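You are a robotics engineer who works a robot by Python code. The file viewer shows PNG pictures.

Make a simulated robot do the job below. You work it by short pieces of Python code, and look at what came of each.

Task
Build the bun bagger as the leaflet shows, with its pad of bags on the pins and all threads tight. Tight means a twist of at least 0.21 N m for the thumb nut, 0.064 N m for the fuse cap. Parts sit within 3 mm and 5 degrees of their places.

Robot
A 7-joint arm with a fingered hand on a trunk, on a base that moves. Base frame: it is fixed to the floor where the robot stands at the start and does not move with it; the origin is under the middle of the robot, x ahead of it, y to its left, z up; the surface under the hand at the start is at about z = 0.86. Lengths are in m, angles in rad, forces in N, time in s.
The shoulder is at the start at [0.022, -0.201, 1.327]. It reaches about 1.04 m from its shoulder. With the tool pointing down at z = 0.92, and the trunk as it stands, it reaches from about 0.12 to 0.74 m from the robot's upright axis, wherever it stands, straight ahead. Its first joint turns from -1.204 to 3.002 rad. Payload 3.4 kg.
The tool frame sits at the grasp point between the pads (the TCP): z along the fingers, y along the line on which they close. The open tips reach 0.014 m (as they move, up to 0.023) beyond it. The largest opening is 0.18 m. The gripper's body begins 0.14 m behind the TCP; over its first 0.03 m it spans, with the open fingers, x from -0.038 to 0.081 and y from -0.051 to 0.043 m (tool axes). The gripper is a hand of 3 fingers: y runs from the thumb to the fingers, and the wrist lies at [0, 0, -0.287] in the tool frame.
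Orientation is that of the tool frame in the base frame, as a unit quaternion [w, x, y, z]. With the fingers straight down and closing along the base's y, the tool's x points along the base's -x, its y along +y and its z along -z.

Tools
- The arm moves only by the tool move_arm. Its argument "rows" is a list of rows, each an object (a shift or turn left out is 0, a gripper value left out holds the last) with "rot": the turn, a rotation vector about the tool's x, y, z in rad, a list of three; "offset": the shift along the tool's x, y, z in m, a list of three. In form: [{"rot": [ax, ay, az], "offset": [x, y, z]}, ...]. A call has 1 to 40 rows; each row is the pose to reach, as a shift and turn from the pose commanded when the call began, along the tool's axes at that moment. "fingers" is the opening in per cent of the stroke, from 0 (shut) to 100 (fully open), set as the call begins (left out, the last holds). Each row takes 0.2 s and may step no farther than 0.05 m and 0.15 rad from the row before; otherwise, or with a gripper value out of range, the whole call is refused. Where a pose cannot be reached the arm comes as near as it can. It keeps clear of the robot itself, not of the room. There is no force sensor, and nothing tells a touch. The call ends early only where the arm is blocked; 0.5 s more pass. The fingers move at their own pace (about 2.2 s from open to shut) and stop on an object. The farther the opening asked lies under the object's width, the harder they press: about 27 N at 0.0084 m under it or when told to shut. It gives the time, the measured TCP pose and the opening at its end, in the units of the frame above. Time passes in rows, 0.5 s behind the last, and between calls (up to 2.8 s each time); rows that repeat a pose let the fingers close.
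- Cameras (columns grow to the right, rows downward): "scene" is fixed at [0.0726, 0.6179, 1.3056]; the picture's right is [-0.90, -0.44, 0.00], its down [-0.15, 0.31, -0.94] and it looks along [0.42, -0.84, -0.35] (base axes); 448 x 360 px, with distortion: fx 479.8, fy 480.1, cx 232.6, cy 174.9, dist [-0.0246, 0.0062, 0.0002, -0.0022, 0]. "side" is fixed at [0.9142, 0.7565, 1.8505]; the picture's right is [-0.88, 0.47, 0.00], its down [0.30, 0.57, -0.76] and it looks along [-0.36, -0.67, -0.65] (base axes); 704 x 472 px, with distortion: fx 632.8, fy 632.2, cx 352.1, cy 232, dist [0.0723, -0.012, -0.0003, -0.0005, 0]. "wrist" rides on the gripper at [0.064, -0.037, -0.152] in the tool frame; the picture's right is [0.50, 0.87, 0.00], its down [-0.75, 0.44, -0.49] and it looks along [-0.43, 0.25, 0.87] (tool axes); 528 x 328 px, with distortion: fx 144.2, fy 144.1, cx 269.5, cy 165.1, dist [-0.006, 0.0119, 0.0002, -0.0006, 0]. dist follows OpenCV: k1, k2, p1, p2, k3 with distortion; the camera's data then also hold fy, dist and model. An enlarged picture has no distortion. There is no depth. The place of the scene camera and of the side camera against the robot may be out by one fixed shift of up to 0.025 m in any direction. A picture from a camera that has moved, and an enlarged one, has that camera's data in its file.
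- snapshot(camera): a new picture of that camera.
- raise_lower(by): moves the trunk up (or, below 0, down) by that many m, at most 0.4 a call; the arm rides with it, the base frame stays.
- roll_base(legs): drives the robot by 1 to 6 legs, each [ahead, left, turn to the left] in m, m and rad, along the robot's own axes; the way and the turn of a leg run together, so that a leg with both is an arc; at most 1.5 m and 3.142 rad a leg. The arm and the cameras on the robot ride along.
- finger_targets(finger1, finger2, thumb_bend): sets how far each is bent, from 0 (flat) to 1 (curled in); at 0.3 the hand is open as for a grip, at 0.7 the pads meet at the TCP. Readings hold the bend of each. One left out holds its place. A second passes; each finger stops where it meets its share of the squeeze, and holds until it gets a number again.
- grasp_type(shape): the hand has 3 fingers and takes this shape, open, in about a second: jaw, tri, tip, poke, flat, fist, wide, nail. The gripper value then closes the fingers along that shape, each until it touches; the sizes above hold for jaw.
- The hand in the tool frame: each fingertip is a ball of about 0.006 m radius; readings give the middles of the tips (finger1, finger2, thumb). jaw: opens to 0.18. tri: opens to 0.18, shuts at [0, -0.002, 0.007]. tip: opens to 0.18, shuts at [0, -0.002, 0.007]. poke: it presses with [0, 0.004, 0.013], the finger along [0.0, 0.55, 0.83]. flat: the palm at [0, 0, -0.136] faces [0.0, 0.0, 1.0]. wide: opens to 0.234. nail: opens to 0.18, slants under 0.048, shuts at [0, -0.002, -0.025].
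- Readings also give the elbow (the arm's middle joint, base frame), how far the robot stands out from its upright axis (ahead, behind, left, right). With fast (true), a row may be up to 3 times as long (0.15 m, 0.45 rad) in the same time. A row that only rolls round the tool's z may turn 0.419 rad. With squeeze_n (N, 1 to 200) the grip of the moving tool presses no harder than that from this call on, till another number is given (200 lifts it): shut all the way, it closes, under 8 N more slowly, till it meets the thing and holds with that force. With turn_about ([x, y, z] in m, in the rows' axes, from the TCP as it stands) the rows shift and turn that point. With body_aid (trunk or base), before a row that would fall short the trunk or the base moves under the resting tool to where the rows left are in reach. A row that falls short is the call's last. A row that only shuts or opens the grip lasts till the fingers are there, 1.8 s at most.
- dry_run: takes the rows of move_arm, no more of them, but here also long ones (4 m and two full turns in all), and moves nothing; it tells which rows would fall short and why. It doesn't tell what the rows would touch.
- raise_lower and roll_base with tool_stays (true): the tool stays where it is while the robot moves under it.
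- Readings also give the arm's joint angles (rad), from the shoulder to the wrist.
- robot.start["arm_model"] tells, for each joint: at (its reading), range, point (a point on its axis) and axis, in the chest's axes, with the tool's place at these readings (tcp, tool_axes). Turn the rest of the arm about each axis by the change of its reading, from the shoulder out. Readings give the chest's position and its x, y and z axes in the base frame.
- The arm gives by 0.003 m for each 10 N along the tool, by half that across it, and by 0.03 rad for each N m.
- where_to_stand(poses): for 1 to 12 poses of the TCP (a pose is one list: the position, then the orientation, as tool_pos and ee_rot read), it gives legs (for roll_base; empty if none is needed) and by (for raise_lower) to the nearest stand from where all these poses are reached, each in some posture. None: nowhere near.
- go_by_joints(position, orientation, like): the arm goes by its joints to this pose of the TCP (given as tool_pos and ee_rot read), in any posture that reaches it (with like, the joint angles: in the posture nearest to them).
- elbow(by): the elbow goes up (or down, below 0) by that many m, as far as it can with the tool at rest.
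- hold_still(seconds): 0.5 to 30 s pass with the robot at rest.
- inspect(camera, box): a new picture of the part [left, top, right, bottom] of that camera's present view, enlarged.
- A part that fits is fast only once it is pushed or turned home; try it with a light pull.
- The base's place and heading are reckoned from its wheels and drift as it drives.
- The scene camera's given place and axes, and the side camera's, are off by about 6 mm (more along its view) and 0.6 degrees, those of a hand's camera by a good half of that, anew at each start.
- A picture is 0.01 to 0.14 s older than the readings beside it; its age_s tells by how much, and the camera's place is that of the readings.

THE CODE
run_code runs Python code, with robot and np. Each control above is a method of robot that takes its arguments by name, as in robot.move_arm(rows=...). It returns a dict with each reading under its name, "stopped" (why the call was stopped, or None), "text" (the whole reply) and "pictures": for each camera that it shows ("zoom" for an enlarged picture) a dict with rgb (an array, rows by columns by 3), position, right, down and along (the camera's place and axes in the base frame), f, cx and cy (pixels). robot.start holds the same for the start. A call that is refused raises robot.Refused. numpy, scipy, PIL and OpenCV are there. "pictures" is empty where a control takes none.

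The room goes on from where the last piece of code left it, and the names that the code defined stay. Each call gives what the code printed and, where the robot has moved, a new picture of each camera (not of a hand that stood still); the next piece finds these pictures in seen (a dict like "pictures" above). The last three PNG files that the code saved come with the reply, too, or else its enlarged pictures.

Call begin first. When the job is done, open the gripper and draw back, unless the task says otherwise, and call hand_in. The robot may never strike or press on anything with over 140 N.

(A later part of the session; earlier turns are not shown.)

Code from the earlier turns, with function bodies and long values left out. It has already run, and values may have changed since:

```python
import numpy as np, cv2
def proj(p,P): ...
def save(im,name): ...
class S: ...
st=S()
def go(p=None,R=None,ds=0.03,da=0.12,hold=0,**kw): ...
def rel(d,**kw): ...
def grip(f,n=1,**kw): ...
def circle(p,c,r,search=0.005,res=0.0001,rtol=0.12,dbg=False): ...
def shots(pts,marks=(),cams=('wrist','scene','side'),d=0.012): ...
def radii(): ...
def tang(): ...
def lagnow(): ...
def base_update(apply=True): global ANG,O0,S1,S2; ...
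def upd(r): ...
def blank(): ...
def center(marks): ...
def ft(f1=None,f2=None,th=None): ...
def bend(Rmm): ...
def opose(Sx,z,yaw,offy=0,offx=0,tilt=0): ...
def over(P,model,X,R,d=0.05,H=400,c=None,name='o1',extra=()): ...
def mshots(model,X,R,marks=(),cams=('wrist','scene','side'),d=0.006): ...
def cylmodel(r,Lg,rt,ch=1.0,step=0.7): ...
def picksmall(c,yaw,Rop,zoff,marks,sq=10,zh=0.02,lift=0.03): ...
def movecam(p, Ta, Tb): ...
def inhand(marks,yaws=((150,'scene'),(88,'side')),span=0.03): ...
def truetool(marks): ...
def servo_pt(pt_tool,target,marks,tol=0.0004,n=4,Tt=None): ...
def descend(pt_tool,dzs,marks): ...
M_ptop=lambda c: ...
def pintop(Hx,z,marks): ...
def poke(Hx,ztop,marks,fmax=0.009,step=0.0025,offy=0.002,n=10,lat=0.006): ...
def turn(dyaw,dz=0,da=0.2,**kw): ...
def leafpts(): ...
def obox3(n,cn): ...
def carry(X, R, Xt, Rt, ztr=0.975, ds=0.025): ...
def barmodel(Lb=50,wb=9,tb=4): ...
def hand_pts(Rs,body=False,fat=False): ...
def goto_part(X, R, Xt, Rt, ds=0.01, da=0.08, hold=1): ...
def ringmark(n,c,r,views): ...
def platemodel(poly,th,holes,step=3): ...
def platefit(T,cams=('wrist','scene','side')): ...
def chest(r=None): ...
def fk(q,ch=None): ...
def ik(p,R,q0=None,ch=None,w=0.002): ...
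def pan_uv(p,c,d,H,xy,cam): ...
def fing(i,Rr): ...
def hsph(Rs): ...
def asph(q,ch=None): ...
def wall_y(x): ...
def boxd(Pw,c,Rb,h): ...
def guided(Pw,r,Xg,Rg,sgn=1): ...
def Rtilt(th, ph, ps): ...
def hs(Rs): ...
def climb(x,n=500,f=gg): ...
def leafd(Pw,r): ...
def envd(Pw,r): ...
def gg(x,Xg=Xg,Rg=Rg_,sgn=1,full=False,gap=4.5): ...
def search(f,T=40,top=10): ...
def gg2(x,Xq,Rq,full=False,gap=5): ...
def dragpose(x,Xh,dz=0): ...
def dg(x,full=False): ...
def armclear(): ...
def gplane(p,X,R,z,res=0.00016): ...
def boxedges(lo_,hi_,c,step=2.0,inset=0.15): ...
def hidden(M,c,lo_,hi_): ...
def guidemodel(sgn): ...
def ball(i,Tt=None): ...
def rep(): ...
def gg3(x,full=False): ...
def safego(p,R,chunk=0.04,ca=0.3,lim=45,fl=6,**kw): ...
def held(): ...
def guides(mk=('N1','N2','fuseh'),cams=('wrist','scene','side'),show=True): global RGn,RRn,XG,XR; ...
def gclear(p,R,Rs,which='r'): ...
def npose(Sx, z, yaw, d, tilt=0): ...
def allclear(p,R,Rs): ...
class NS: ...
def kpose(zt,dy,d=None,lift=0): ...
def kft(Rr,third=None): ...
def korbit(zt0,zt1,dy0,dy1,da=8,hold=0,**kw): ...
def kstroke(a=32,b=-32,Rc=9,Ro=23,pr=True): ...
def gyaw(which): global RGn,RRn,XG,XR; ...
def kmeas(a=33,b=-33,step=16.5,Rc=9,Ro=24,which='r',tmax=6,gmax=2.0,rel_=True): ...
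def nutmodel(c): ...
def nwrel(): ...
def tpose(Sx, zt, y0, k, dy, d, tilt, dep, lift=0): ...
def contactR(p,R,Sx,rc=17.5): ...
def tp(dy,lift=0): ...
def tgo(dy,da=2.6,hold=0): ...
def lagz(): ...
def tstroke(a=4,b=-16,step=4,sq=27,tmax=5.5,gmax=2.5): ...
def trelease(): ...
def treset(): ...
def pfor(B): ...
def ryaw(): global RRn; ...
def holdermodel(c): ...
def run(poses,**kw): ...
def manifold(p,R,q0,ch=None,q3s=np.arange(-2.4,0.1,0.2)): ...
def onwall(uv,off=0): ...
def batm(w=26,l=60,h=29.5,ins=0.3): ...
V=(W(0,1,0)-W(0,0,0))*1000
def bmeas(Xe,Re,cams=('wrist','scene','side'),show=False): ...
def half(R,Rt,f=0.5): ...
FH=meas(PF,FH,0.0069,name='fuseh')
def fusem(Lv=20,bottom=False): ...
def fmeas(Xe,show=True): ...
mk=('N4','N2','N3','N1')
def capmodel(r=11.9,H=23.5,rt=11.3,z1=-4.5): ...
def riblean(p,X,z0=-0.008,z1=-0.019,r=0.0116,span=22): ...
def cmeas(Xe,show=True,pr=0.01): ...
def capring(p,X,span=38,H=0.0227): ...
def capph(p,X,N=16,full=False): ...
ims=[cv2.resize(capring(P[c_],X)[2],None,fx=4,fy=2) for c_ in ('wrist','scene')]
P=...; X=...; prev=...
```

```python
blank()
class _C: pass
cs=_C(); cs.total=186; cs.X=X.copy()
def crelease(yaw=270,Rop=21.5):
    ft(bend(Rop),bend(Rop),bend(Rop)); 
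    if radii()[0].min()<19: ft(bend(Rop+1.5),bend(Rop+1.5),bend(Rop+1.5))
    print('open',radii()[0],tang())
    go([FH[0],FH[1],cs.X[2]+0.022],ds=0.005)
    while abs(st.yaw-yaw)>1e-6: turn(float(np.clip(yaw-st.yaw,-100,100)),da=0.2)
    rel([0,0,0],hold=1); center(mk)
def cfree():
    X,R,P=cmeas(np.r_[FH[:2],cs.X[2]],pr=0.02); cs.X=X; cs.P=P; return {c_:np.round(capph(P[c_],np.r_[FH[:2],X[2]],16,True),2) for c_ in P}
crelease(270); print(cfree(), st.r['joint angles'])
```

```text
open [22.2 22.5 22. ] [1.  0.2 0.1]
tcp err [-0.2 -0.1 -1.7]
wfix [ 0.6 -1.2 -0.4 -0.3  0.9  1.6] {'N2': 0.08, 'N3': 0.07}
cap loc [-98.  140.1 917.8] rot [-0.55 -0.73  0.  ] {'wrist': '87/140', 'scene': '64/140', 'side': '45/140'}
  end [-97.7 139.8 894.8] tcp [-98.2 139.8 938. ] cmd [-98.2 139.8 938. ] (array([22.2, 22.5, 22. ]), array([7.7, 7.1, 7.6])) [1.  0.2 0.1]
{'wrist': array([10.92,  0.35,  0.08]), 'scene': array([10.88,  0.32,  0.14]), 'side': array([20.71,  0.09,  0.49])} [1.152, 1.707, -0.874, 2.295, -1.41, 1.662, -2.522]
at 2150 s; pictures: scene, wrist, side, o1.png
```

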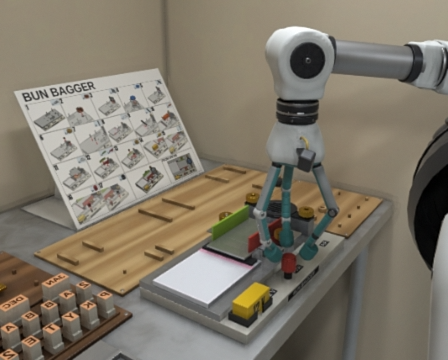

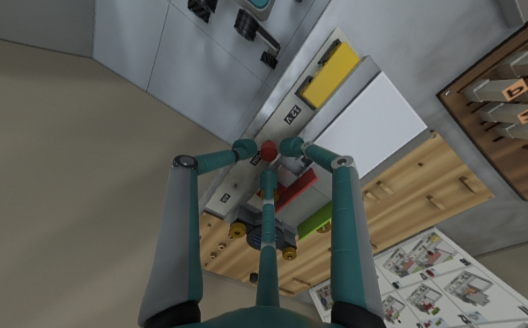

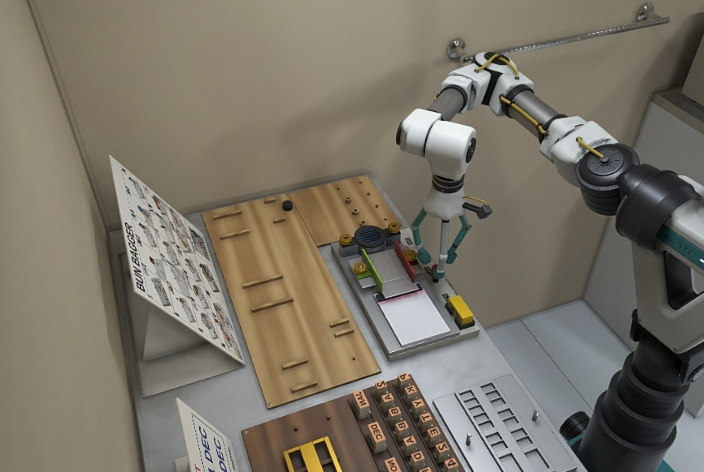

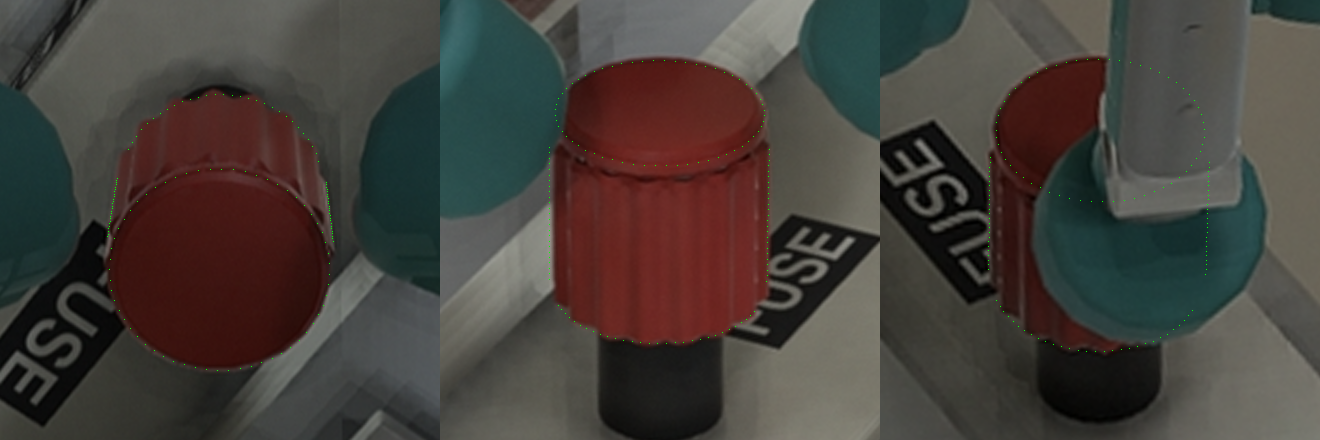

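```python
blank()
def cph():
    T=np.r_[FH[:2],cs.X[2]]; p=shots([T,T-[0,0,0.023]],(),('wrist',),d=0.014)['wrist']; o=circle(p,T,0.0113,search=0.003,rtol=0.04); c_=o['X'] if o and o['q']>0.35 else T
    return capph(p,c_)
def cgrip(sq=8,gap=0.0042):
    go([FH[0],FH[1],cs.X[2]+gap+0.006],ds=0.005,hold=1); center(mk); go([FH[0],FH[1],cs.X[2]+gap],ds=0.003,hold=1); grip(0,n=5,squeeze_n=sq); print('grip',radii()[0],tang(),'lag',lagz())
def cstroke(y1,step=30,smax=6,tmax=3.6,pitch=0.0015):
    prev=cph(); slip=0; t0=tang()
    while st.yaw>y1+1e-6:
        d=min(step,st.yaw-y1); turn(-d,-pitch*d/360,da=0.1); ph=cph(); s=(ph-prev+d+6)%22.5-6; slip+=s; prev=ph; cs.total+=d-s; cs.X[2]-=pitch*(d-s)/360
        print('  yaw %.0f slip %.1f sum %.1f'%(st.yaw,s,slip),'lag',lagz(),radii()[0],tang(),np.round((st.mp-st.p)*1000,1))
        if slip>smax or np.abs(tang()).max()>tmax: return True
    return False
cgrip(); hit=cstroke(-34); print(hit,cs.total)
if not hit: crelease(270); print(cfree())
else: cmeas(cs.X)
```

```text
tcp err [-0.4  0.7 -0.2]
grip [16.6 14.1 15.8] [-0.4  0.8  0.2] lag [-0.05, -0.05]
  yaw 240 slip 2.6 sum 2.6 lag [0.38, 0.29] [16.6 14.1 15.8] [-0.4  0.8  0.2] [-2.9 -0.6  0.2]
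  yaw 210 slip 0.9 sum 3.5 lag [0.27, 0.16] [15.7 14.1 15.8] [-1.1  0.8  0.2] [-3.  -0.3  0. ]
  yaw 180 slip -0.2 sum 3.3 lag [0.07, 0.15] [15.2 14.1 15.8] [0.2 0.8 0.2] [-2.  -1.6 -1. ]
  yaw 150 slip -1.0 sum 2.3 lag [0.06, 0.02] [15.9 15.3 15.8] [0.7 0.8 0.2] [-1.8 -1.5 -0.9]
  yaw 120 slip 0.8 sum 3.1 lag [-0.03, 0.03] [15.9 16.4 14.7] [ 0.7  0.4 -0.3] [-1.5  0.8  0.4]
  yaw 90 slip 1.2 sum 4.2 lag [-0.05, 0.03] [16.1 15.  14.7] [ 1.1 -0.5 -0.3] [-1.1  0.8  0.6]
  yaw 60 slip -0.0 sum 4.2 lag [0.32, 0.29] [16.  15.  14.7] [ 0.  -0.5 -0.3] [-1.   0.5  0.4]
  yaw 30 slip -0.1 sum 4.1 lag [0.04, 0.05] [16.  15.  14.7] [ 0.  -0.5 -0.3] [-1.4  0.6  0.3]
  yaw 0 slip 0.6 sum 4.7 lag [-0.09, -0.08] [16.  15.  14.7] [ 0.  -0.5 -0.3] [-1.4  0.3  0.4]
  yaw -30 slip 1.0 sum 5.7 lag [0.34, 0.38] [16.  15.  14.7] [ 0.  -0.5 -0.3] [-1.4 -0.7  0.6]
  yaw -34 slip -0.2 sum 5.5 lag [0.27, 0.32] [16.  15.  14.7] [ 0.  -0.5 -0.3] [-1.5 -0.7  0.8]
False 484.545093965734
open [22.4 23.4 21.2] [ 0.4 -0.1  0. ]
tcp err [ 0.6 -0.5 -0.7]
wfix [-0.5 -1.1 -0.9 -0.2  0.5  0.1] {'N2': 0.04, 'N3': 0.05, 'N1': 0.01}
cap loc [-98.2 140.1 916.5] rot [-0.44  0.04 -0.  ] {'wrist': '78/140', 'scene': '66/140', 'side': '34/140'}
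  end [-98.2 139.9 893.5] tcp [-97.3 139.5 937.8] cmd [-97.3 139.5 937.8] (array([22.4, 23.4, 21.2]), array([7.1, 6.2, 7. ])) [ 0.4 -0.1  0. ]
{'wrist': array([5.8 , 0.29, 0.06]), 'scene': array([5.41, 0.3 , 0.15]), 'side': array([5.06, 0.2 , 0.13])}
at 2180 s; pictures: scene, wrist, side, o1.png
```

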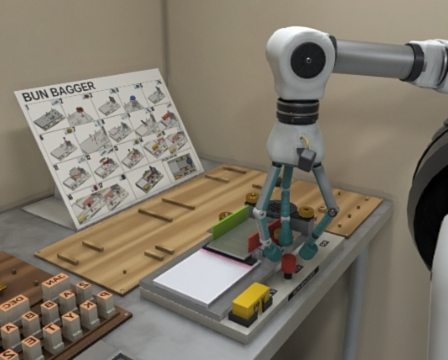

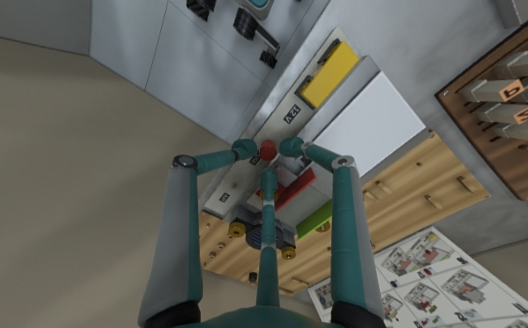

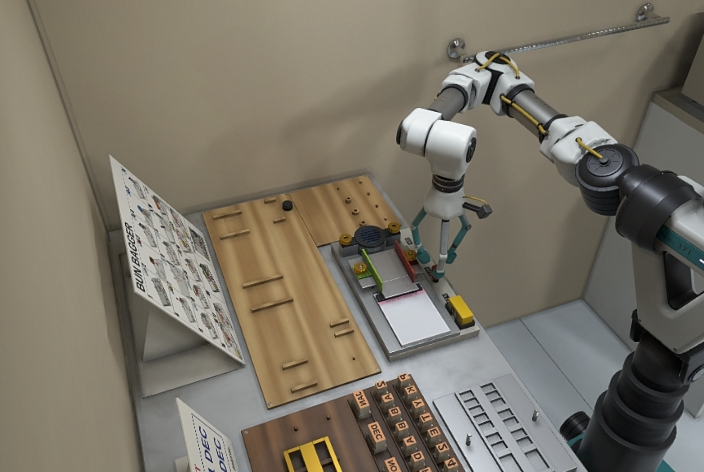

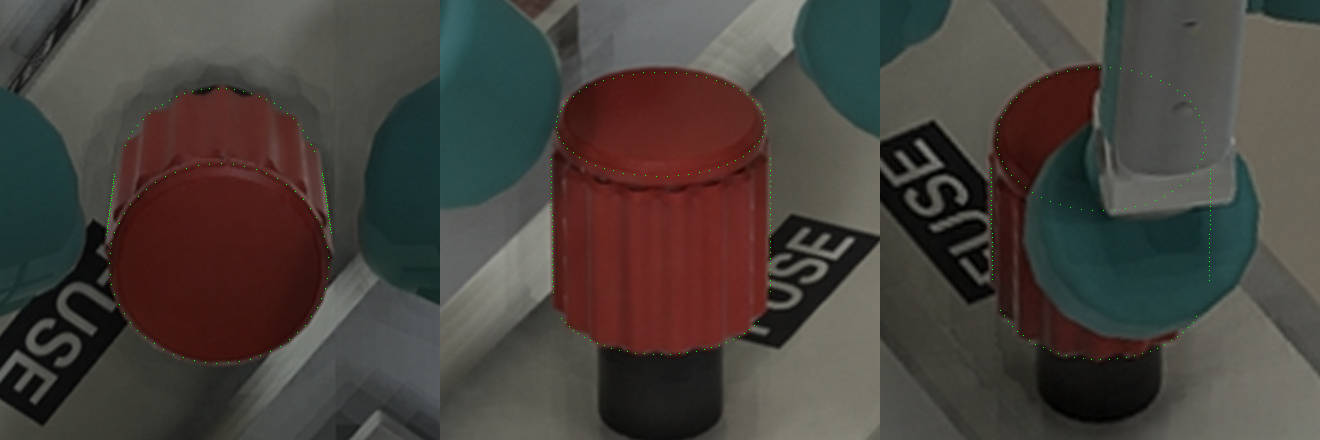

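```python
blank()
cgrip(gap=0.0044); hit=cstroke(-34,smax=9); print(hit,cs.total)
if not hit: crelease(270); print(cfree())
else: cmeas(cs.X)
```

```text
tcp err [-0.9  0.1  0.9]
grip [15.3 15.3 16.2] [0.5 0.7 0.4] lag [0.17, 0.03]
  yaw 240 slip 2.1 sum 2.1 lag [0.11, 0.19] [15.3 15.3 16.2] [0.5 0.7 0.4] [-1.9 -0.  -0.2]
  yaw 210 slip 1.2 sum 3.3 lag [0.04, 0.05] [15.3 15.3 16.2] [0.5 0.7 0.4] [-1.8 -0.1 -0.3]
  yaw 180 slip -1.3 sum 2.0 lag [-0.07, -0.2] [15.3 16.6 16.2] [ 0.5 -0.7  0.4] [-1.5 -0.3  0.1]
  yaw 150 slip 0.5 sum 2.6 lag [0.05, 0.02] [16.5 16.6 15. ] [ 1.3 -0.7  0.1] [-1.5 -0.   0. ]
  yaw 120 slip 1.2 sum 3.8 lag [0.0, 0.03] [16.5 16.6 15. ] [ 1.3 -0.7  0.1] [-1.4 -0.4  0.3]
  yaw 90 slip 0.1 sum 3.9 lag [-0.02, 0.03] [16.5 15.5 15. ] [ 1.3 -1.7  0.1] [-0.6 -0.4 -0.5]
  yaw 60 slip -0.8 sum 3.1 lag [-0.0, 0.03] [16.5 16.4 15.9] [ 1.3 -1.3 -0.3] [-1.1 -0.5 -0.6]
  yaw 30 slip 1.6 sum 4.7 lag [0.07, -0.06] [16.5 15.3 15.5] [ 1.3 -1.6  0.3] [-1.1 -0.3 -0.3]
  yaw 0 slip -1.2 sum 3.5 lag [0.17, 0.26] [16.5 15.5 15.6] [ 1.3 -0.8  0.3] [-2.5  0.3 -0.1]
  yaw -30 slip 0.4 sum 3.9 lag [-0.03, 0.02] [16.5 16.  15.7] [ 1.3 -2.1 -0.2] [-2.3 -0.1 -0. ]
  yaw -34 slip 0.5 sum 4.5 lag [-0.04, -0.05] [16.5 16.  15.8] [ 1.3 -2.1 -0.2] [-2.3  0.2 -0.1]
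False 784.091526242556
open [21.7 22.4 22.1] [ 0.6  0.2 -0.3]
tcp err [ 0.7 -0.2 -0.2]
wfix [ 0.4  0.8  0.5 -0.3  0.3  1.6] {'N2': 0.04, 'N3': 0.04}
cap loc [-98.1 140.  915.3] rot [-0.26 -0.25  0.  ] {'wrist': '79/140', 'scene': '77/140', 'side': '30/140'}
  end [-98.  139.9 892.3] tcp [-97.4 139.9 937.1] cmd [-97.3 139.8 937. ] (array([21.7, 21.9, 22.1]), array([7.3, 8.5, 7.6])) [ 0.6 -0.4 -0.3]
{'wrist': array([20.96,  0.32,  0.06]), 'scene': array([20.65,  0.33,  0.1 ]), 'side': array([20.85,  0.16,  0.21])}
at 2212 s; pictures: scene, wrist, side, o1.png
```

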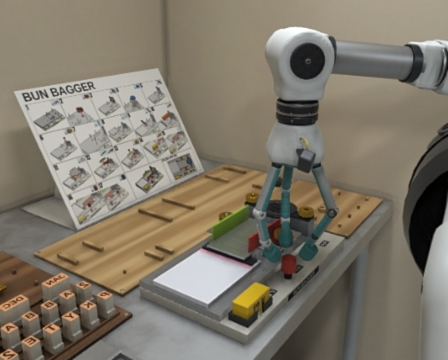

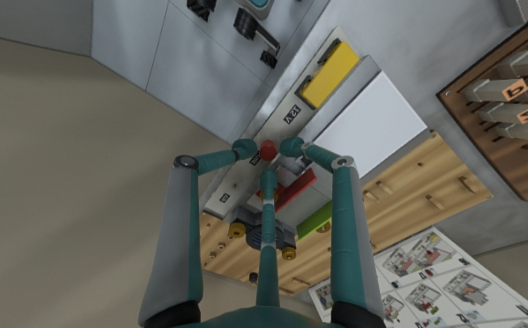

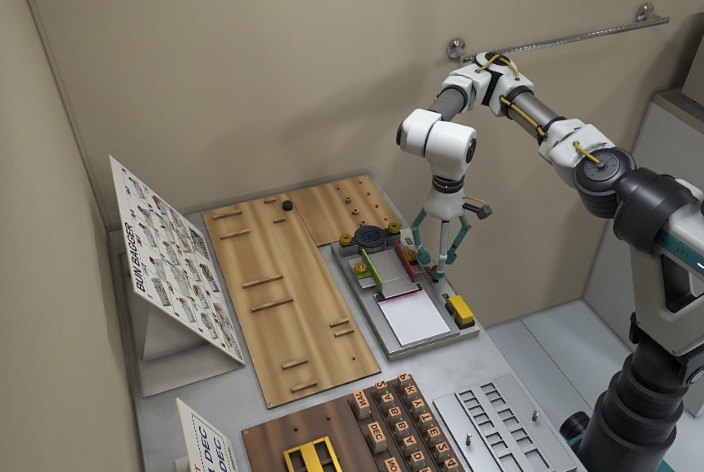

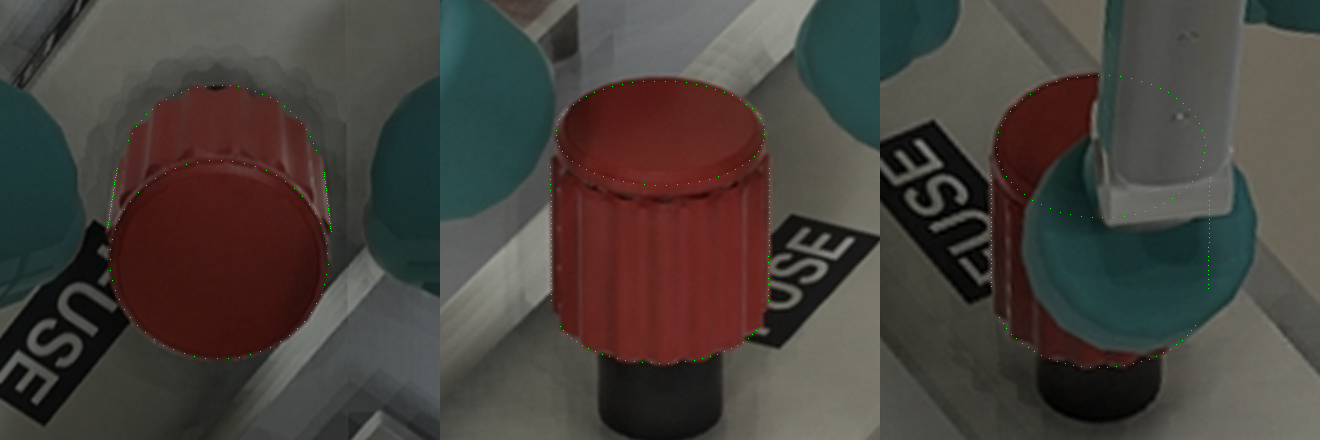

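```python
blank()
while st.yaw>152: turn(max(-100,152-st.yaw),da=0.2)
rel([0,0,0],hold=1); center(mk)
for k_ in range(3):
    cgrip(gap=0.004); hit=cstroke(84,step=17,smax=6); print(hit,cs.total)
    if hit: cmeas(cs.X); break
    crelease(152); print(cfree())
```

```text
tcp err [-0.2  0.5  0.8]
tcp err [ 0.3 -0.2  0.5]
grip [15.5 16.5 16. ] [-0.2  0.7 -0.2] lag [0.05, 0.16]
  yaw 135 slip 3.0 sum 3.0 lag [0.27, 0.26] [15.5 15.  15. ] [-0.2 -0.2  0.5] [-1.2 -1.1 -0.7]
  yaw 118 slip -0.1 sum 2.8 lag [0.11, 0.18] [15.5 15.  15. ] [-0.2 -0.2  0.5] [-1.2 -1.  -0.7]
  yaw 101 slip -0.9 sum 1.9 lag [-0.02, -0.09] [15.5 16.5 15. ] [-0.2 -0.5  0.5] [-1.2 -1.2 -0.6]
  yaw 84 slip -0.2 sum 1.6 lag [0.27, 0.2] [15.5 16.5 15. ] [-0.2 -0.5  0.5] [-1.3 -1.2 -0.7]
False 850.4425720421652
open [21.9 21.1 21.8] [-0.4 -0.6  0.1]
tcp err [-0.4  0.  -1. ]
wfix [ 0.4 -0.7 -0.2 -0.  -0.  -1.1] {'N4': 0.05, 'N2': 0.04}
cap loc [-97.9 140.2 915.2] rot [-0.72  0.9  -0.01] {'wrist': '69/140', 'scene': '66/140', 'side': '37/140'}
  end [-98.2 139.9 892.2] tcp [-98.4 139.9 936.1] cmd [-98.4 139.9 936.1] (array([21.9, 21.7, 23.2]), array([6.7, 7. , 6.5])) [-0.4 -0.2 -0.4]
{'wrist': array([1.06, 0.33, 0.12]), 'scene': array([22.47,  0.31,  0.1 ]), 'side': array([22.33,  0.38,  0.14])}
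tcp err [0.4 0.1 0.7]
grip [15.6 16.  15.5] [0.7 0.3 0. ] lag [0.18, 0.16]
  yaw 135 slip 6.1 sum 6.1 lag [0.15, 0.26] [15.6 15.9 15.5] [0.1 0.3 0. ] [-1.   0.2 -1.7]
True 861.3236238248812
wfix [ 1.1 -0.8  0.5 -0.1  0.   0. ] {'N4': 0.02, 'N2': 0.01}
cap loc [-97.8 140.  915. ] rot [-0.38  0.26 -0.  ] {'wrist': '36/140', 'scene': '25/140', 'side': '26/140'}
  end [-97.9 139.8 892. ] tcp [-98.6 140.  918.2] cmd [-98.  140.  919.2] (array([15.6, 15.9, 15.5]), array([7. , 7.7, 6.2])) [0.1 0.3 0. ]
at 2231 s; pictures: scene, wrist, side, o1.png
```

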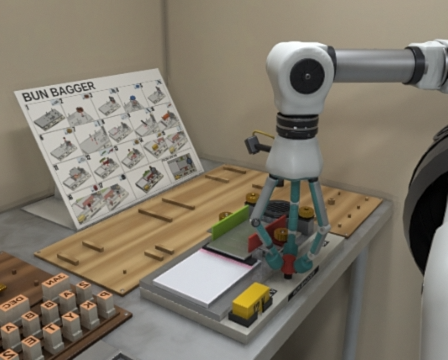

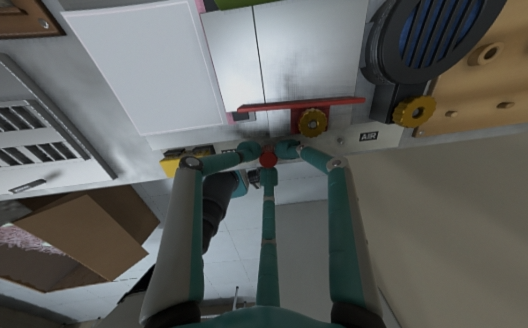

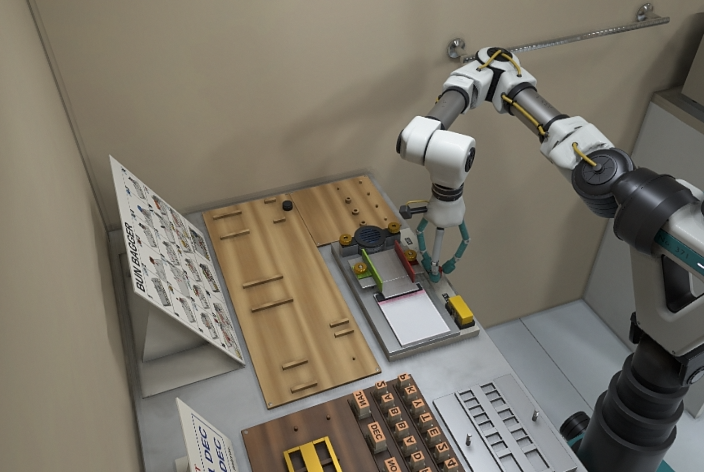

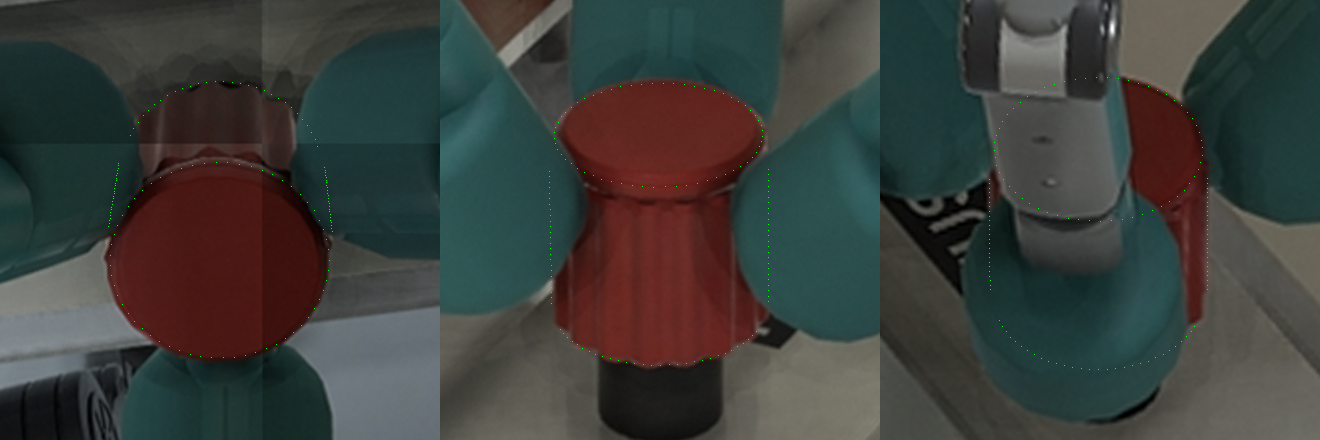

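```python
blank()
hit=cstroke(84,step=13,smax=7); print(hit,cs.total)
if hit: cmeas(cs.X)
else: crelease(152); print(cfree())
```

```text
yaw 122 slip -1.0 sum -1.0 lag [0.37, 0.39] [15.  16.2 15.5] [-0.1  0.3  0. ] [-1.  -0.  -1.4]
  yaw 109 slip -0.2 sum -1.2 lag [0.22, 0.09] [15.  16.2 15.5] [-0.1  0.3  0. ] [-1.  -0.  -1.5]
  yaw 96 slip 0.9 sum -0.2 lag [0.19, 0.2] [15.  16.2 15.5] [-0.1  0.3  0. ] [-0.7 -0.1 -1.2]
  yaw 84 slip -0.6 sum -0.8 lag [0.14, 0.03] [15.  16.2 15.5] [-0.1  0.3  0. ] [-0.6 -0.1 -1.2]
False 913.1512942681798
open [21.6 21.7 22.1] [0.4 0.3 0.3]
tcp err [ 0.2  0.1 -0.8]
wfix [ 1.4 -1.   1.  -0.2 -0.   0.2] {'N4': 0.02, 'N2': 0.02}
cap loc [-97.7 140.2 915.1] rot [-0.87  1.1  -0.01] {'wrist': '95/140', 'scene': '65/140', 'side': '40/140'}
  end [-98.2 139.9 892.1] tcp [-97.8 140.1 936.2] cmd [-97.8 140.1 936.2] (array([21.6, 21.7, 22.1]), array([7.5, 7.5, 7.1])) [0.4 0.3 0.3]
{'wrist': array([4.73, 0.31, 0.13]), 'scene': array([4.16, 0.27, 0.15]), 'side': array([4.22, 0.35, 0.12])}
at 2241 s; pictures: scene, wrist, side, o1.png
```

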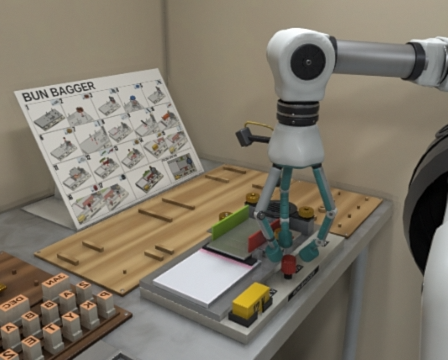

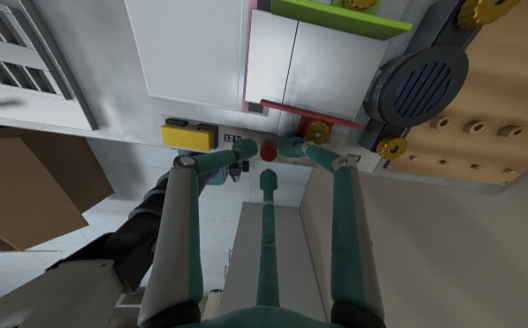

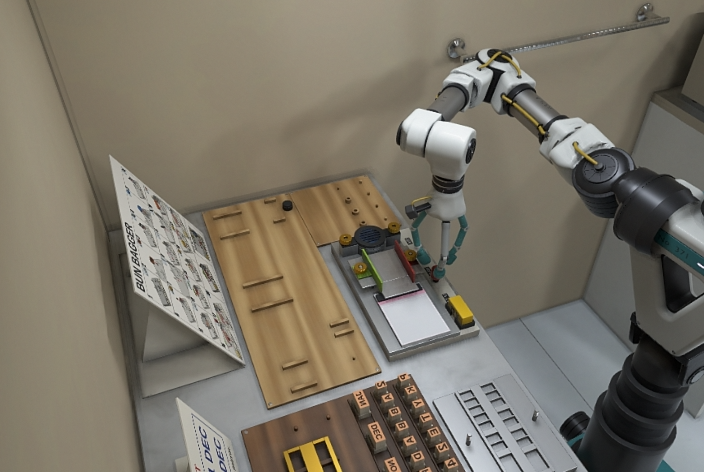

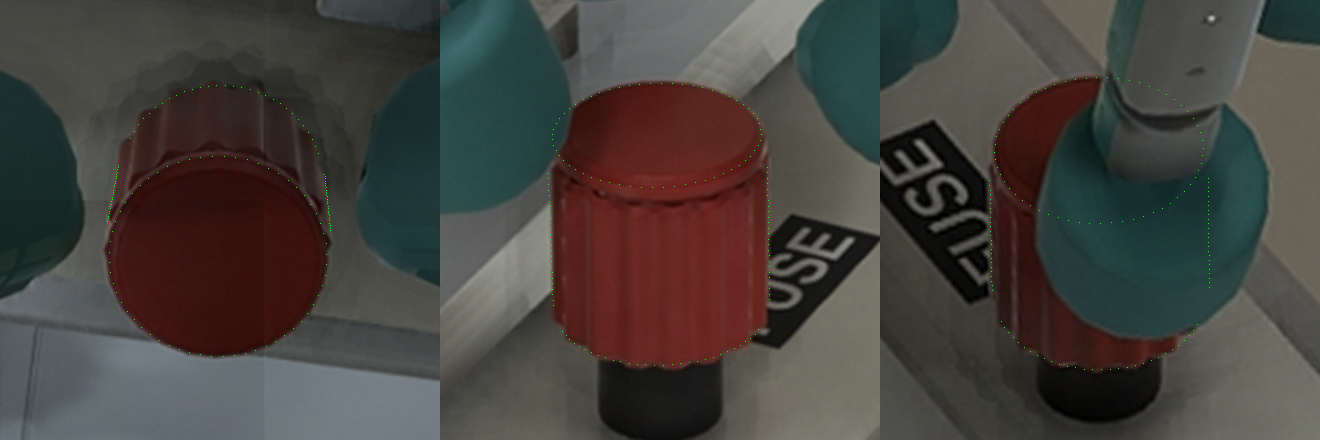

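```python
blank()
for k_ in range(5):
    cgrip(gap=0.004); hit=cstroke(84,step=14,smax=9); print(hit,cs.total)
    if hit: cmeas(cs.X); break
    crelease(152); print(cfree())
```

```text
tcp err [ 0.3 -0.1  0.4]
grip [16.6 15.1 14.6] [-0.7 -0.4 -0.1] lag [0.22, 0.27]
  yaw 138 slip -1.7 sum -1.7 lag [-0.06, -0.06] [16.6 16.3 14.6] [-0.7  1.4 -0.1] [-3.   0.3  0.7]
  yaw 124 slip 0.6 sum -1.1 lag [0.43, 0.49] [16.6 15.9 14.6] [-0.7  0.1 -0.1] [-2.8  0.3  0.6]
  yaw 110 slip -1.0 sum -2.1 lag [0.12, 0.14] [16.6 15.9 14.6] [-0.7  0.1 -0.1] [-2.9  0.2  0.4]
  yaw 96 slip 0.0 sum -2.1 lag [0.29, 0.2] [16.6 15.9 14.6] [-0.7  0.1 -0.1] [-2.7  0.3  0.6]
  yaw 84 slip -0.0 sum -2.1 lag [0.17, 0.2] [16.6 15.9 14.6] [-0.7  0.1 -0.1] [-2.8  0.2  0.4]
False 983.224064921673
open [22.2 22.1 22.8] [-0.2 -0.3 -0.2]
tcp err [-0.9 -0.3 -0.6]
wfix [ 0.   0.8 -0.2 -0.  -0.  -0.4] {'N4': 0.03, 'N2': 0.02}
cap loc [-97.8 140.1 914.6] rot [-0.73  0.83 -0.01] {'wrist': '80/140', 'scene': '67/140', 'side': '35/140'}
  end [-98.2 139.8 891.6] tcp [-98.9 139.6 936.2] cmd [-98.9 139.6 936.2] (array([21.6, 22.1, 21.9]), array([8.4, 6.8, 7.3])) [-0.9 -0.3 -0.7]
{'wrist': array([0.77, 0.33, 0.13]), 'scene': array([0.08, 0.33, 0.11]), 'side': array([0.17, 0.31, 0.09])}
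tcp err [0.1 0.5 0.4]
grip [14.9 15.6 15.2] [0.3 0.1 0.1] lag [0.15, 0.27]
  yaw 138 slip 0.2 sum 0.2 lag [0.26, 0.2] [14.6 15.6 15.2] [-0.8  0.1  0.1] [-3.   0.2 -0.3]
  yaw 124 slip -0.1 sum 0.1 lag [0.1, 0.24] [15.5 15.5 15.2] [ 0.3 -0.5  0.1] [-3.1  0.3 -0.1]
  yaw 110 slip 0.2 sum 0.3 lag [0.14, 0.14] [15.5 15.5 15.2] [ 0.3 -0.5  0.1] [-3.   0.4 -0.4]
  yaw 96 slip -1.4 sum -1.0 lag [0.2, 0.36] [15.5 15.3 14.7] [ 0.3 -0.2  0.9] [-3.   0.1 -0.6]
  yaw 84 slip 0.6 sum -0.4 lag [0.3, 0.2] [15.5 15.9 15.3] [0.3 0.4 0. ] [-3.4 -0.2 -0.6]
False 1051.6280504070828
open [21.9 21.8 21.8] [-0.3  0.1  0. ]
tcp err [-0.1 -0.1 -0.2]
wfix [ 0.9 -0.7  1.  -0.2 -0.   0.3] {'N4': 0.01, 'N2': 0.02}
cap loc [-97.8 140.1 914.3] rot [-0.93  0.92 -0.01] {'wrist': '76/140', 'scene': '68/140', 'side': '42/140'}
  end [-98.2 139.7 891.3] tcp [-98.1 139.9 936.1] cmd [-98.1 139.9 936.1] (array([21.9, 21.8, 21.8]), array([7.3, 7.4, 6.5])) [-0.3  0.1  0. ]
{'wrist': array([0.61, 0.38, 0.12]), 'scene': array([0.01, 0.37, 0.12]), 'side': array([22.28,  0.31,  0.07])}
tcp err [ 0.3 -0.1 -0.5]
grip [15.5 16.3 16.2] [-0.   0.1  0.4] lag [0.19, 0.16]
  yaw 138 slip 6.1 sum 6.1 lag [0.19, 0.3] [15.6 15.9 14.5] [-1.  -1.5 -0.1] [-1.3 -0.1  0.5]
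  yaw 124 slip 2.6 sum 8.7 lag [0.43, 0.39] [15.6 15.9 14.5] [-1.  -0.3 -0.1] [-1.3  0.1  0.4]
  yaw 110 slip 2.0 sum 10.7 lag [0.35, 0.4] [15.6 15.9 14.5] [-1.  -0.3 -0.1] [-1.1 -0.   0.2]
True 1082.89716808953
wfix [-1.5 -1.  -1.6  0.4  0.1  1.3] {'N4': 0.09, 'N2': 0.08}
cap loc [-98.1 139.8 913.9] rot [-0.43 -0.16  0.  ] {'wrist': '30/140', 'scene': '40/140', 'side': '23/140'}
  end [-98.  139.6 890.9] tcp [-98.4 140.2 917.6] cmd [-98.  140.  918.1] (array([15.6, 15.9, 14.5]), array([6. , 6.6, 7.7])) [-1.  -0.3 -0.1]
at 2273 s; pictures: scene, wrist, side, o1.png
```

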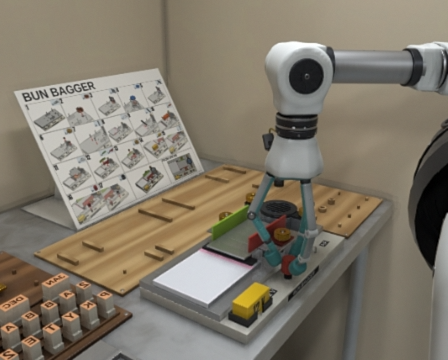

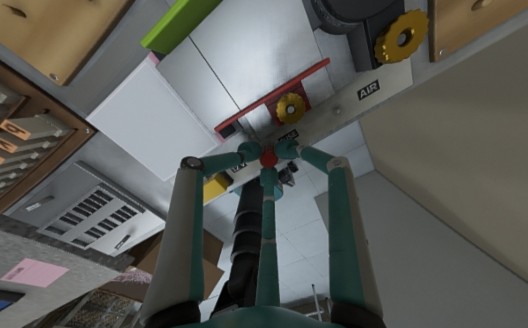

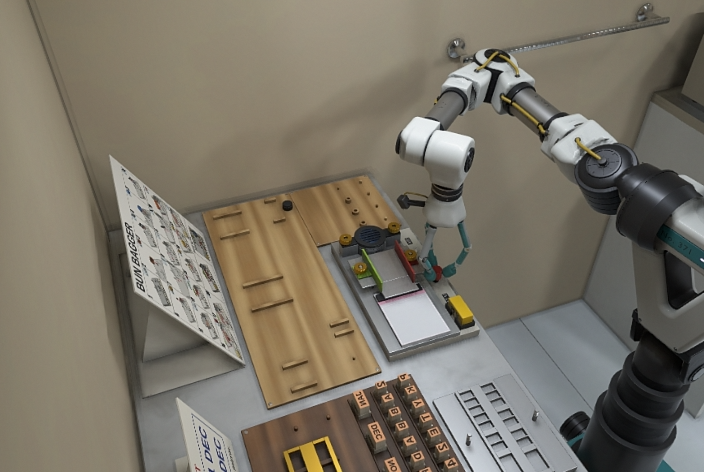

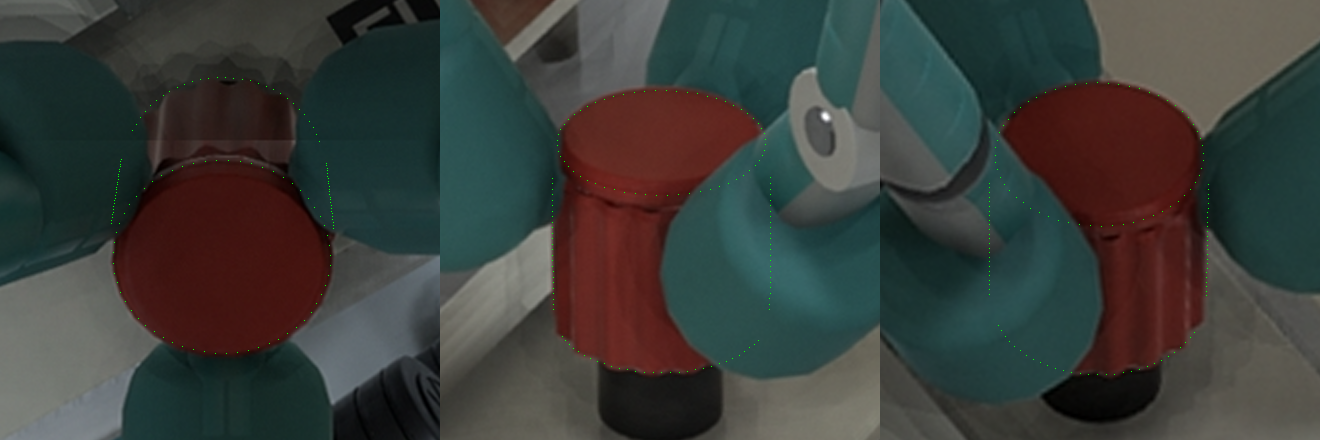

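```python
blank()
hit=cstroke(86,step=6,smax=14,tmax=4.5); print(hit,cs.total)
cmeas(cs.X);
```

```text
yaw 104 slip 5.8 sum 5.8 lag [0.68, 0.74] [15.6 16.3 14.5] [-1.  -1.4 -0.1] [-1.2 -0.2  0.4]
  yaw 98 slip 6.7 sum 12.5 lag [0.61, 0.63] [14.6 15.9 14.5] [-1.8 -2.  -0.1] [-1.2 -1.4  0.6]
  yaw 92 slip 5.3 sum 17.8 lag [0.56, 0.63] [14.8 16.2 14.5] [-2.9 -3.2 -0.1] [-1.4 -1.4  1. ]
True 1083.1109264629397
wfix: none
cap loc [-97.8 139.4 914. ] rot [-0.24  0.1  -0.  ] {'wrist': '38/140', 'scene': '39/140', 'side': '31/140'}
  end [-97.9 139.3 891. ] tcp [-98.  138.9 917.6] cmd [-98.  140.  918.1] (array([14.8, 16.2, 14.5]), array([6.5, 7. , 7.7])) [-2.9 -3.2 -0.1]
at 2276 s; pictures: scene, wrist, side, o1.png
```

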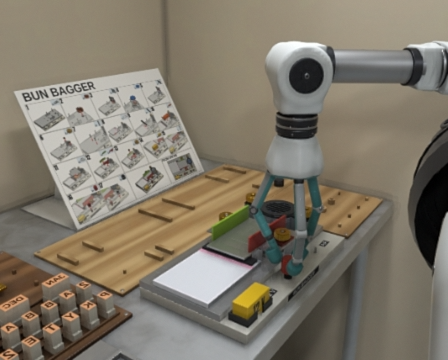

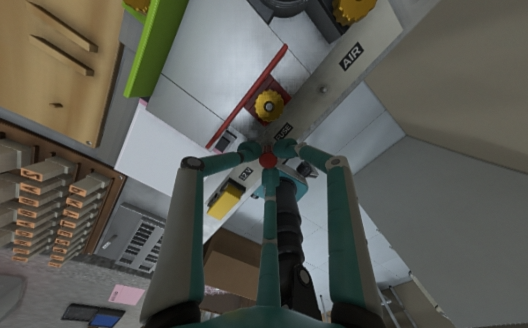

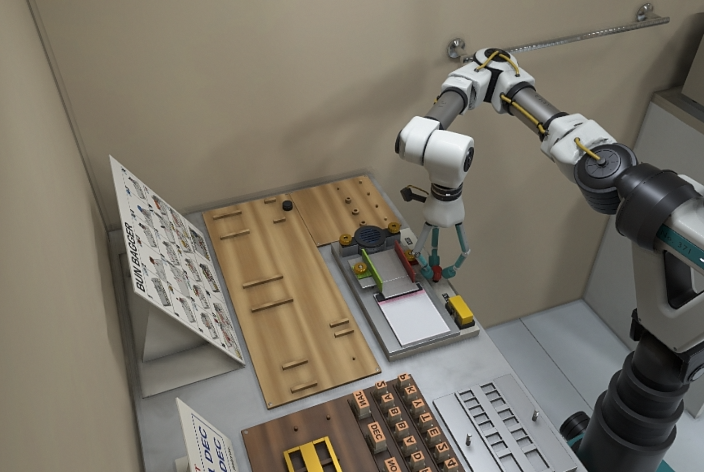

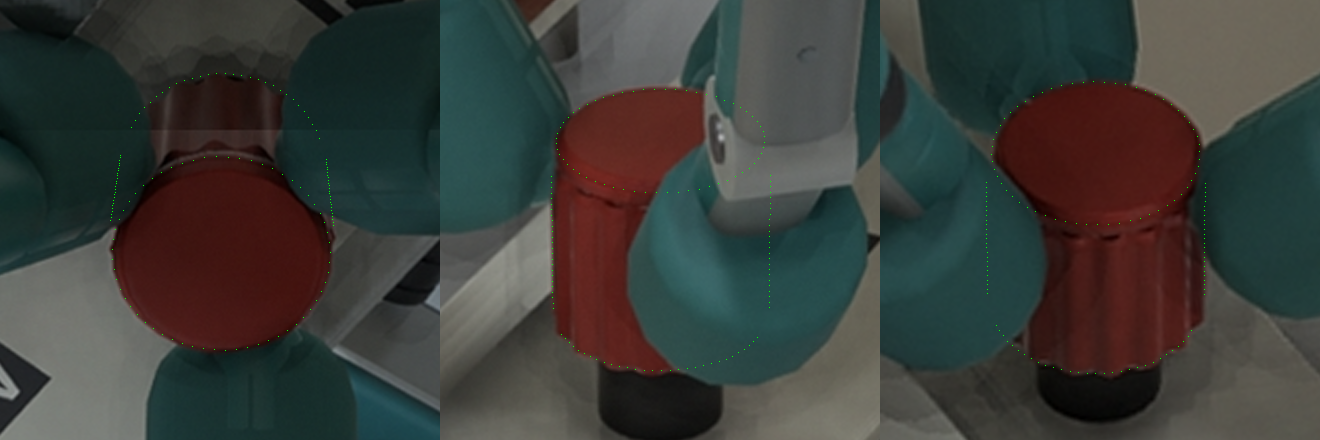

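```python
blank()
l0=lagz(); ph0=cph()
ft(bend(21.5),bend(21.5),bend(21.5)); upd(robot.hold_still(seconds=0.5)); print('lag',l0,'->',lagz(),radii()[0],tang(),'phase',ph0,cph())
crelease(152); print(cfree()); base_update(apply=False)
```

```text
lag [0.56, 0.63] -> [0.18, 0.3] [22.5 21.6 23. ] [ 0.3  0.6 -0.1] phase 13.282227741031804 13.62974650546927
open [22.5 21.6 23. ] [ 0.3  0.6 -0.1]
tcp err [-0.1 -0.1  1. ]
wfix [ 0.1 -1.3  0.2 -0.1 -0.  -0.6] {'N4': 0.02, 'N2': 0.02}
cap loc [-97.9 140.3 914.3] rot [-0.87  1.06 -0.01] {'wrist': '94/140', 'scene': '72/140', 'side': '39/140'}
  end [-98.3 140.  891.3] tcp [-98.1 139.9 937.1] cmd [-98.1 139.9 937.1] (array([22.5, 21.6, 23. ]), array([7. , 6.9, 6.6])) [ 0.3  0.6 -0.1]
{'wrist': array([15.9 ,  0.31,  0.13]), 'scene': array([13.88,  0.32,  0.14]), 'side': array([12.74,  0.29,  0.15])}
Traceback (most recent call last):
  File "code67", line 7, in shift2
    a=g_(p1,c,size); b=g_(p2,c2,size+2*s*res); m=cv2.matchTemplate(b,a,cv2.TM_CCOEFF_NORMED); i,j=np.unravel_index(m.argmax(),m.shape)
  File "code67", line 6, in <lambda>
    g_=lambda p,c,sz:(lambda a:ndi.gaussian_filter(a,1.2)-ndi.gaussian_filter(a,10))(np.log(cv2.cvtColor(ortho(p,c,sz,res),cv2.COLOR_RGB2GRAY).astype(np.float32)+12))
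                                                                                                         ~~~~~^^^^^^^^^^^^
  File "code16", line 9, in ortho
    uv=proj(p,G); uv[(G-p['position'])@p['along']<0.01]=-1e4
  File "code2", line 6, in proj
    P=np.atleast_2d(P)-p['position']
                       ~^^^^^^^^^^^^
IndexError: only integers, slices (`:`), ellipsis (`...`), numpy.newaxis (`None`) and integer or boolean arrays are valid indices
at 2281 s; pictures: scene, wrist, side, o1.png
```

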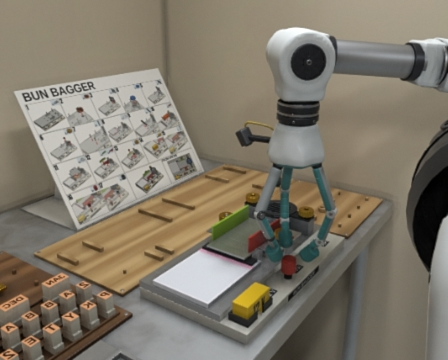

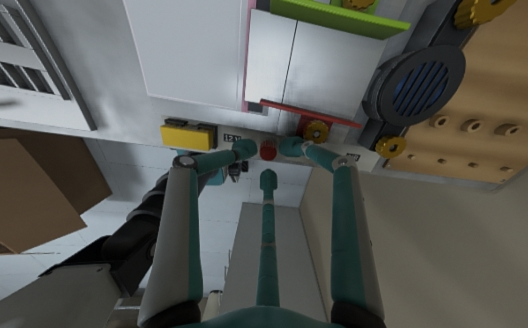

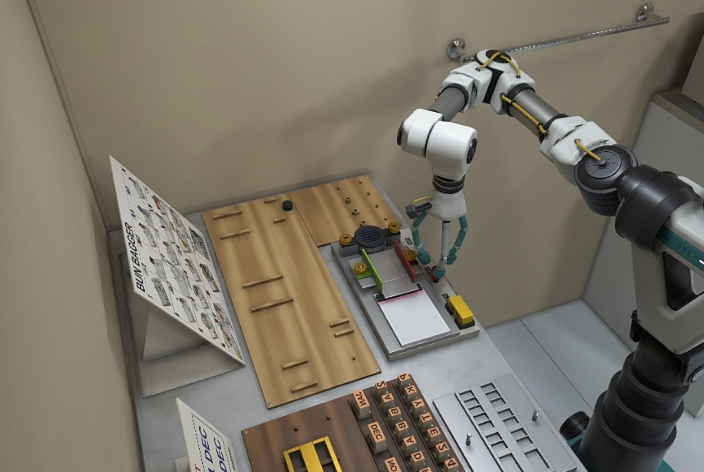

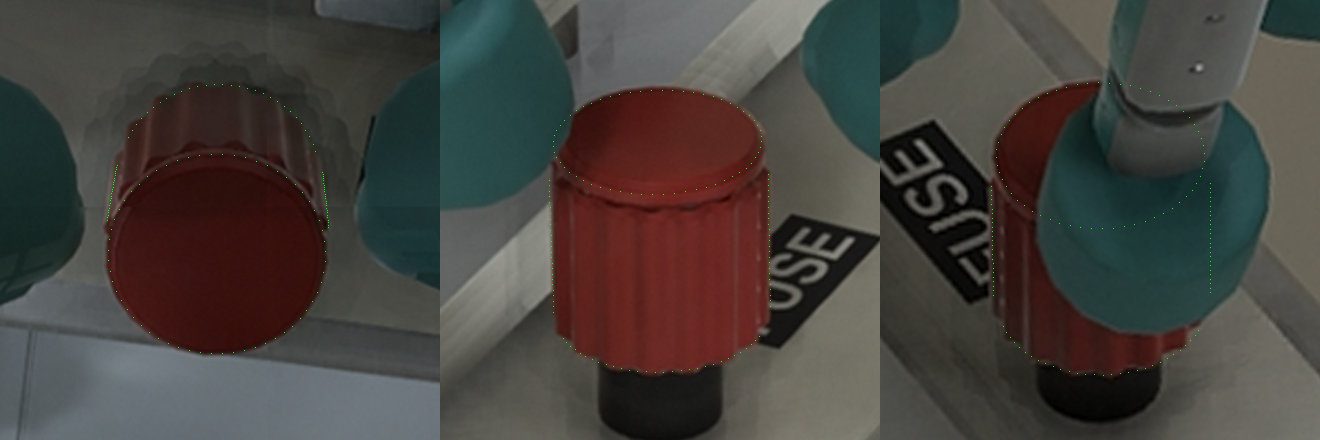

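```python
blank()
ph_ref=capph(cs.P['scene'],np.r_[FH[:2],0.914]); cs.X[2]=0.914
cgrip(gap=0.0038); hit=cstroke(134,step=6,smax=30,tmax=3.5)
l0=lagz(); ft(bend(21.5),bend(21.5),bend(21.5)); upd(robot.hold_still(seconds=0.5)); print('lag',l0,'->',lagz(),radii()[0],tang())
crelease(152); print(cfree(),ph_ref,capph(cs.P['scene'],np.r_[FH[:2],0.914]))
```

```text
tcp err [ 0.1 -0.2 -0.5]
grip [16.2 16.4 16.7] [-0.4 -0.   0. ] lag [0.01, 0.02]
  yaw 146 slip 6.5 sum 6.5 lag [0.22, 0.21] [16.1 14.9 15.6] [-2.2  0.  -0.5] [-3.5  0.1 -0.5]
  yaw 140 slip 5.8 sum 12.3 lag [0.33, 0.26] [15.6 14.9 15.6] [-0.7 -1.6 -0.5] [-3.4 -0.  -0.4]
  yaw 134 slip 5.4 sum 17.7 lag [0.45, 0.49] [15.7 14.9 14.9] [-1.4 -1.6 -0.3] [-3.2  0.3 -0.3]
lag [0.45, 0.49] -> [0.27, 0.24] [22.2 23.  21.8] [ 0.2 -1.3  0.6]
open [22.2 23.  21.8] [ 0.2 -1.3  0.6]
tcp err [-0.   0.1 -0.2]
wfix [ 0.9 -0.4  0.2 -0.1 -0.  -0.8] {'N4': 0.05, 'N2': 0.04}
cap loc [-97.9 140.2 914.2] rot [-0.68  0.94 -0.01] {'wrist': '96/140', 'scene': '68/140', 'side': '40/140'}
  end [-98.3 139.9 891.2] tcp [-98.1 140.1 935.8] cmd [-98.1 140.1 935.8] (array([22.2, 23. , 21.8]), array([7., 7., 7.])) [ 0.2 -1.3  0.6]
{'wrist': array([15.21,  0.4 ,  0.08]), 'scene': array([13.79,  0.3 ,  0.14]), 'side': array([13.22,  0.3 ,  0.11])} 13.682464102771764 13.688381668121155
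at 2292 s; pictures: scene, wrist, side, o1.png
```

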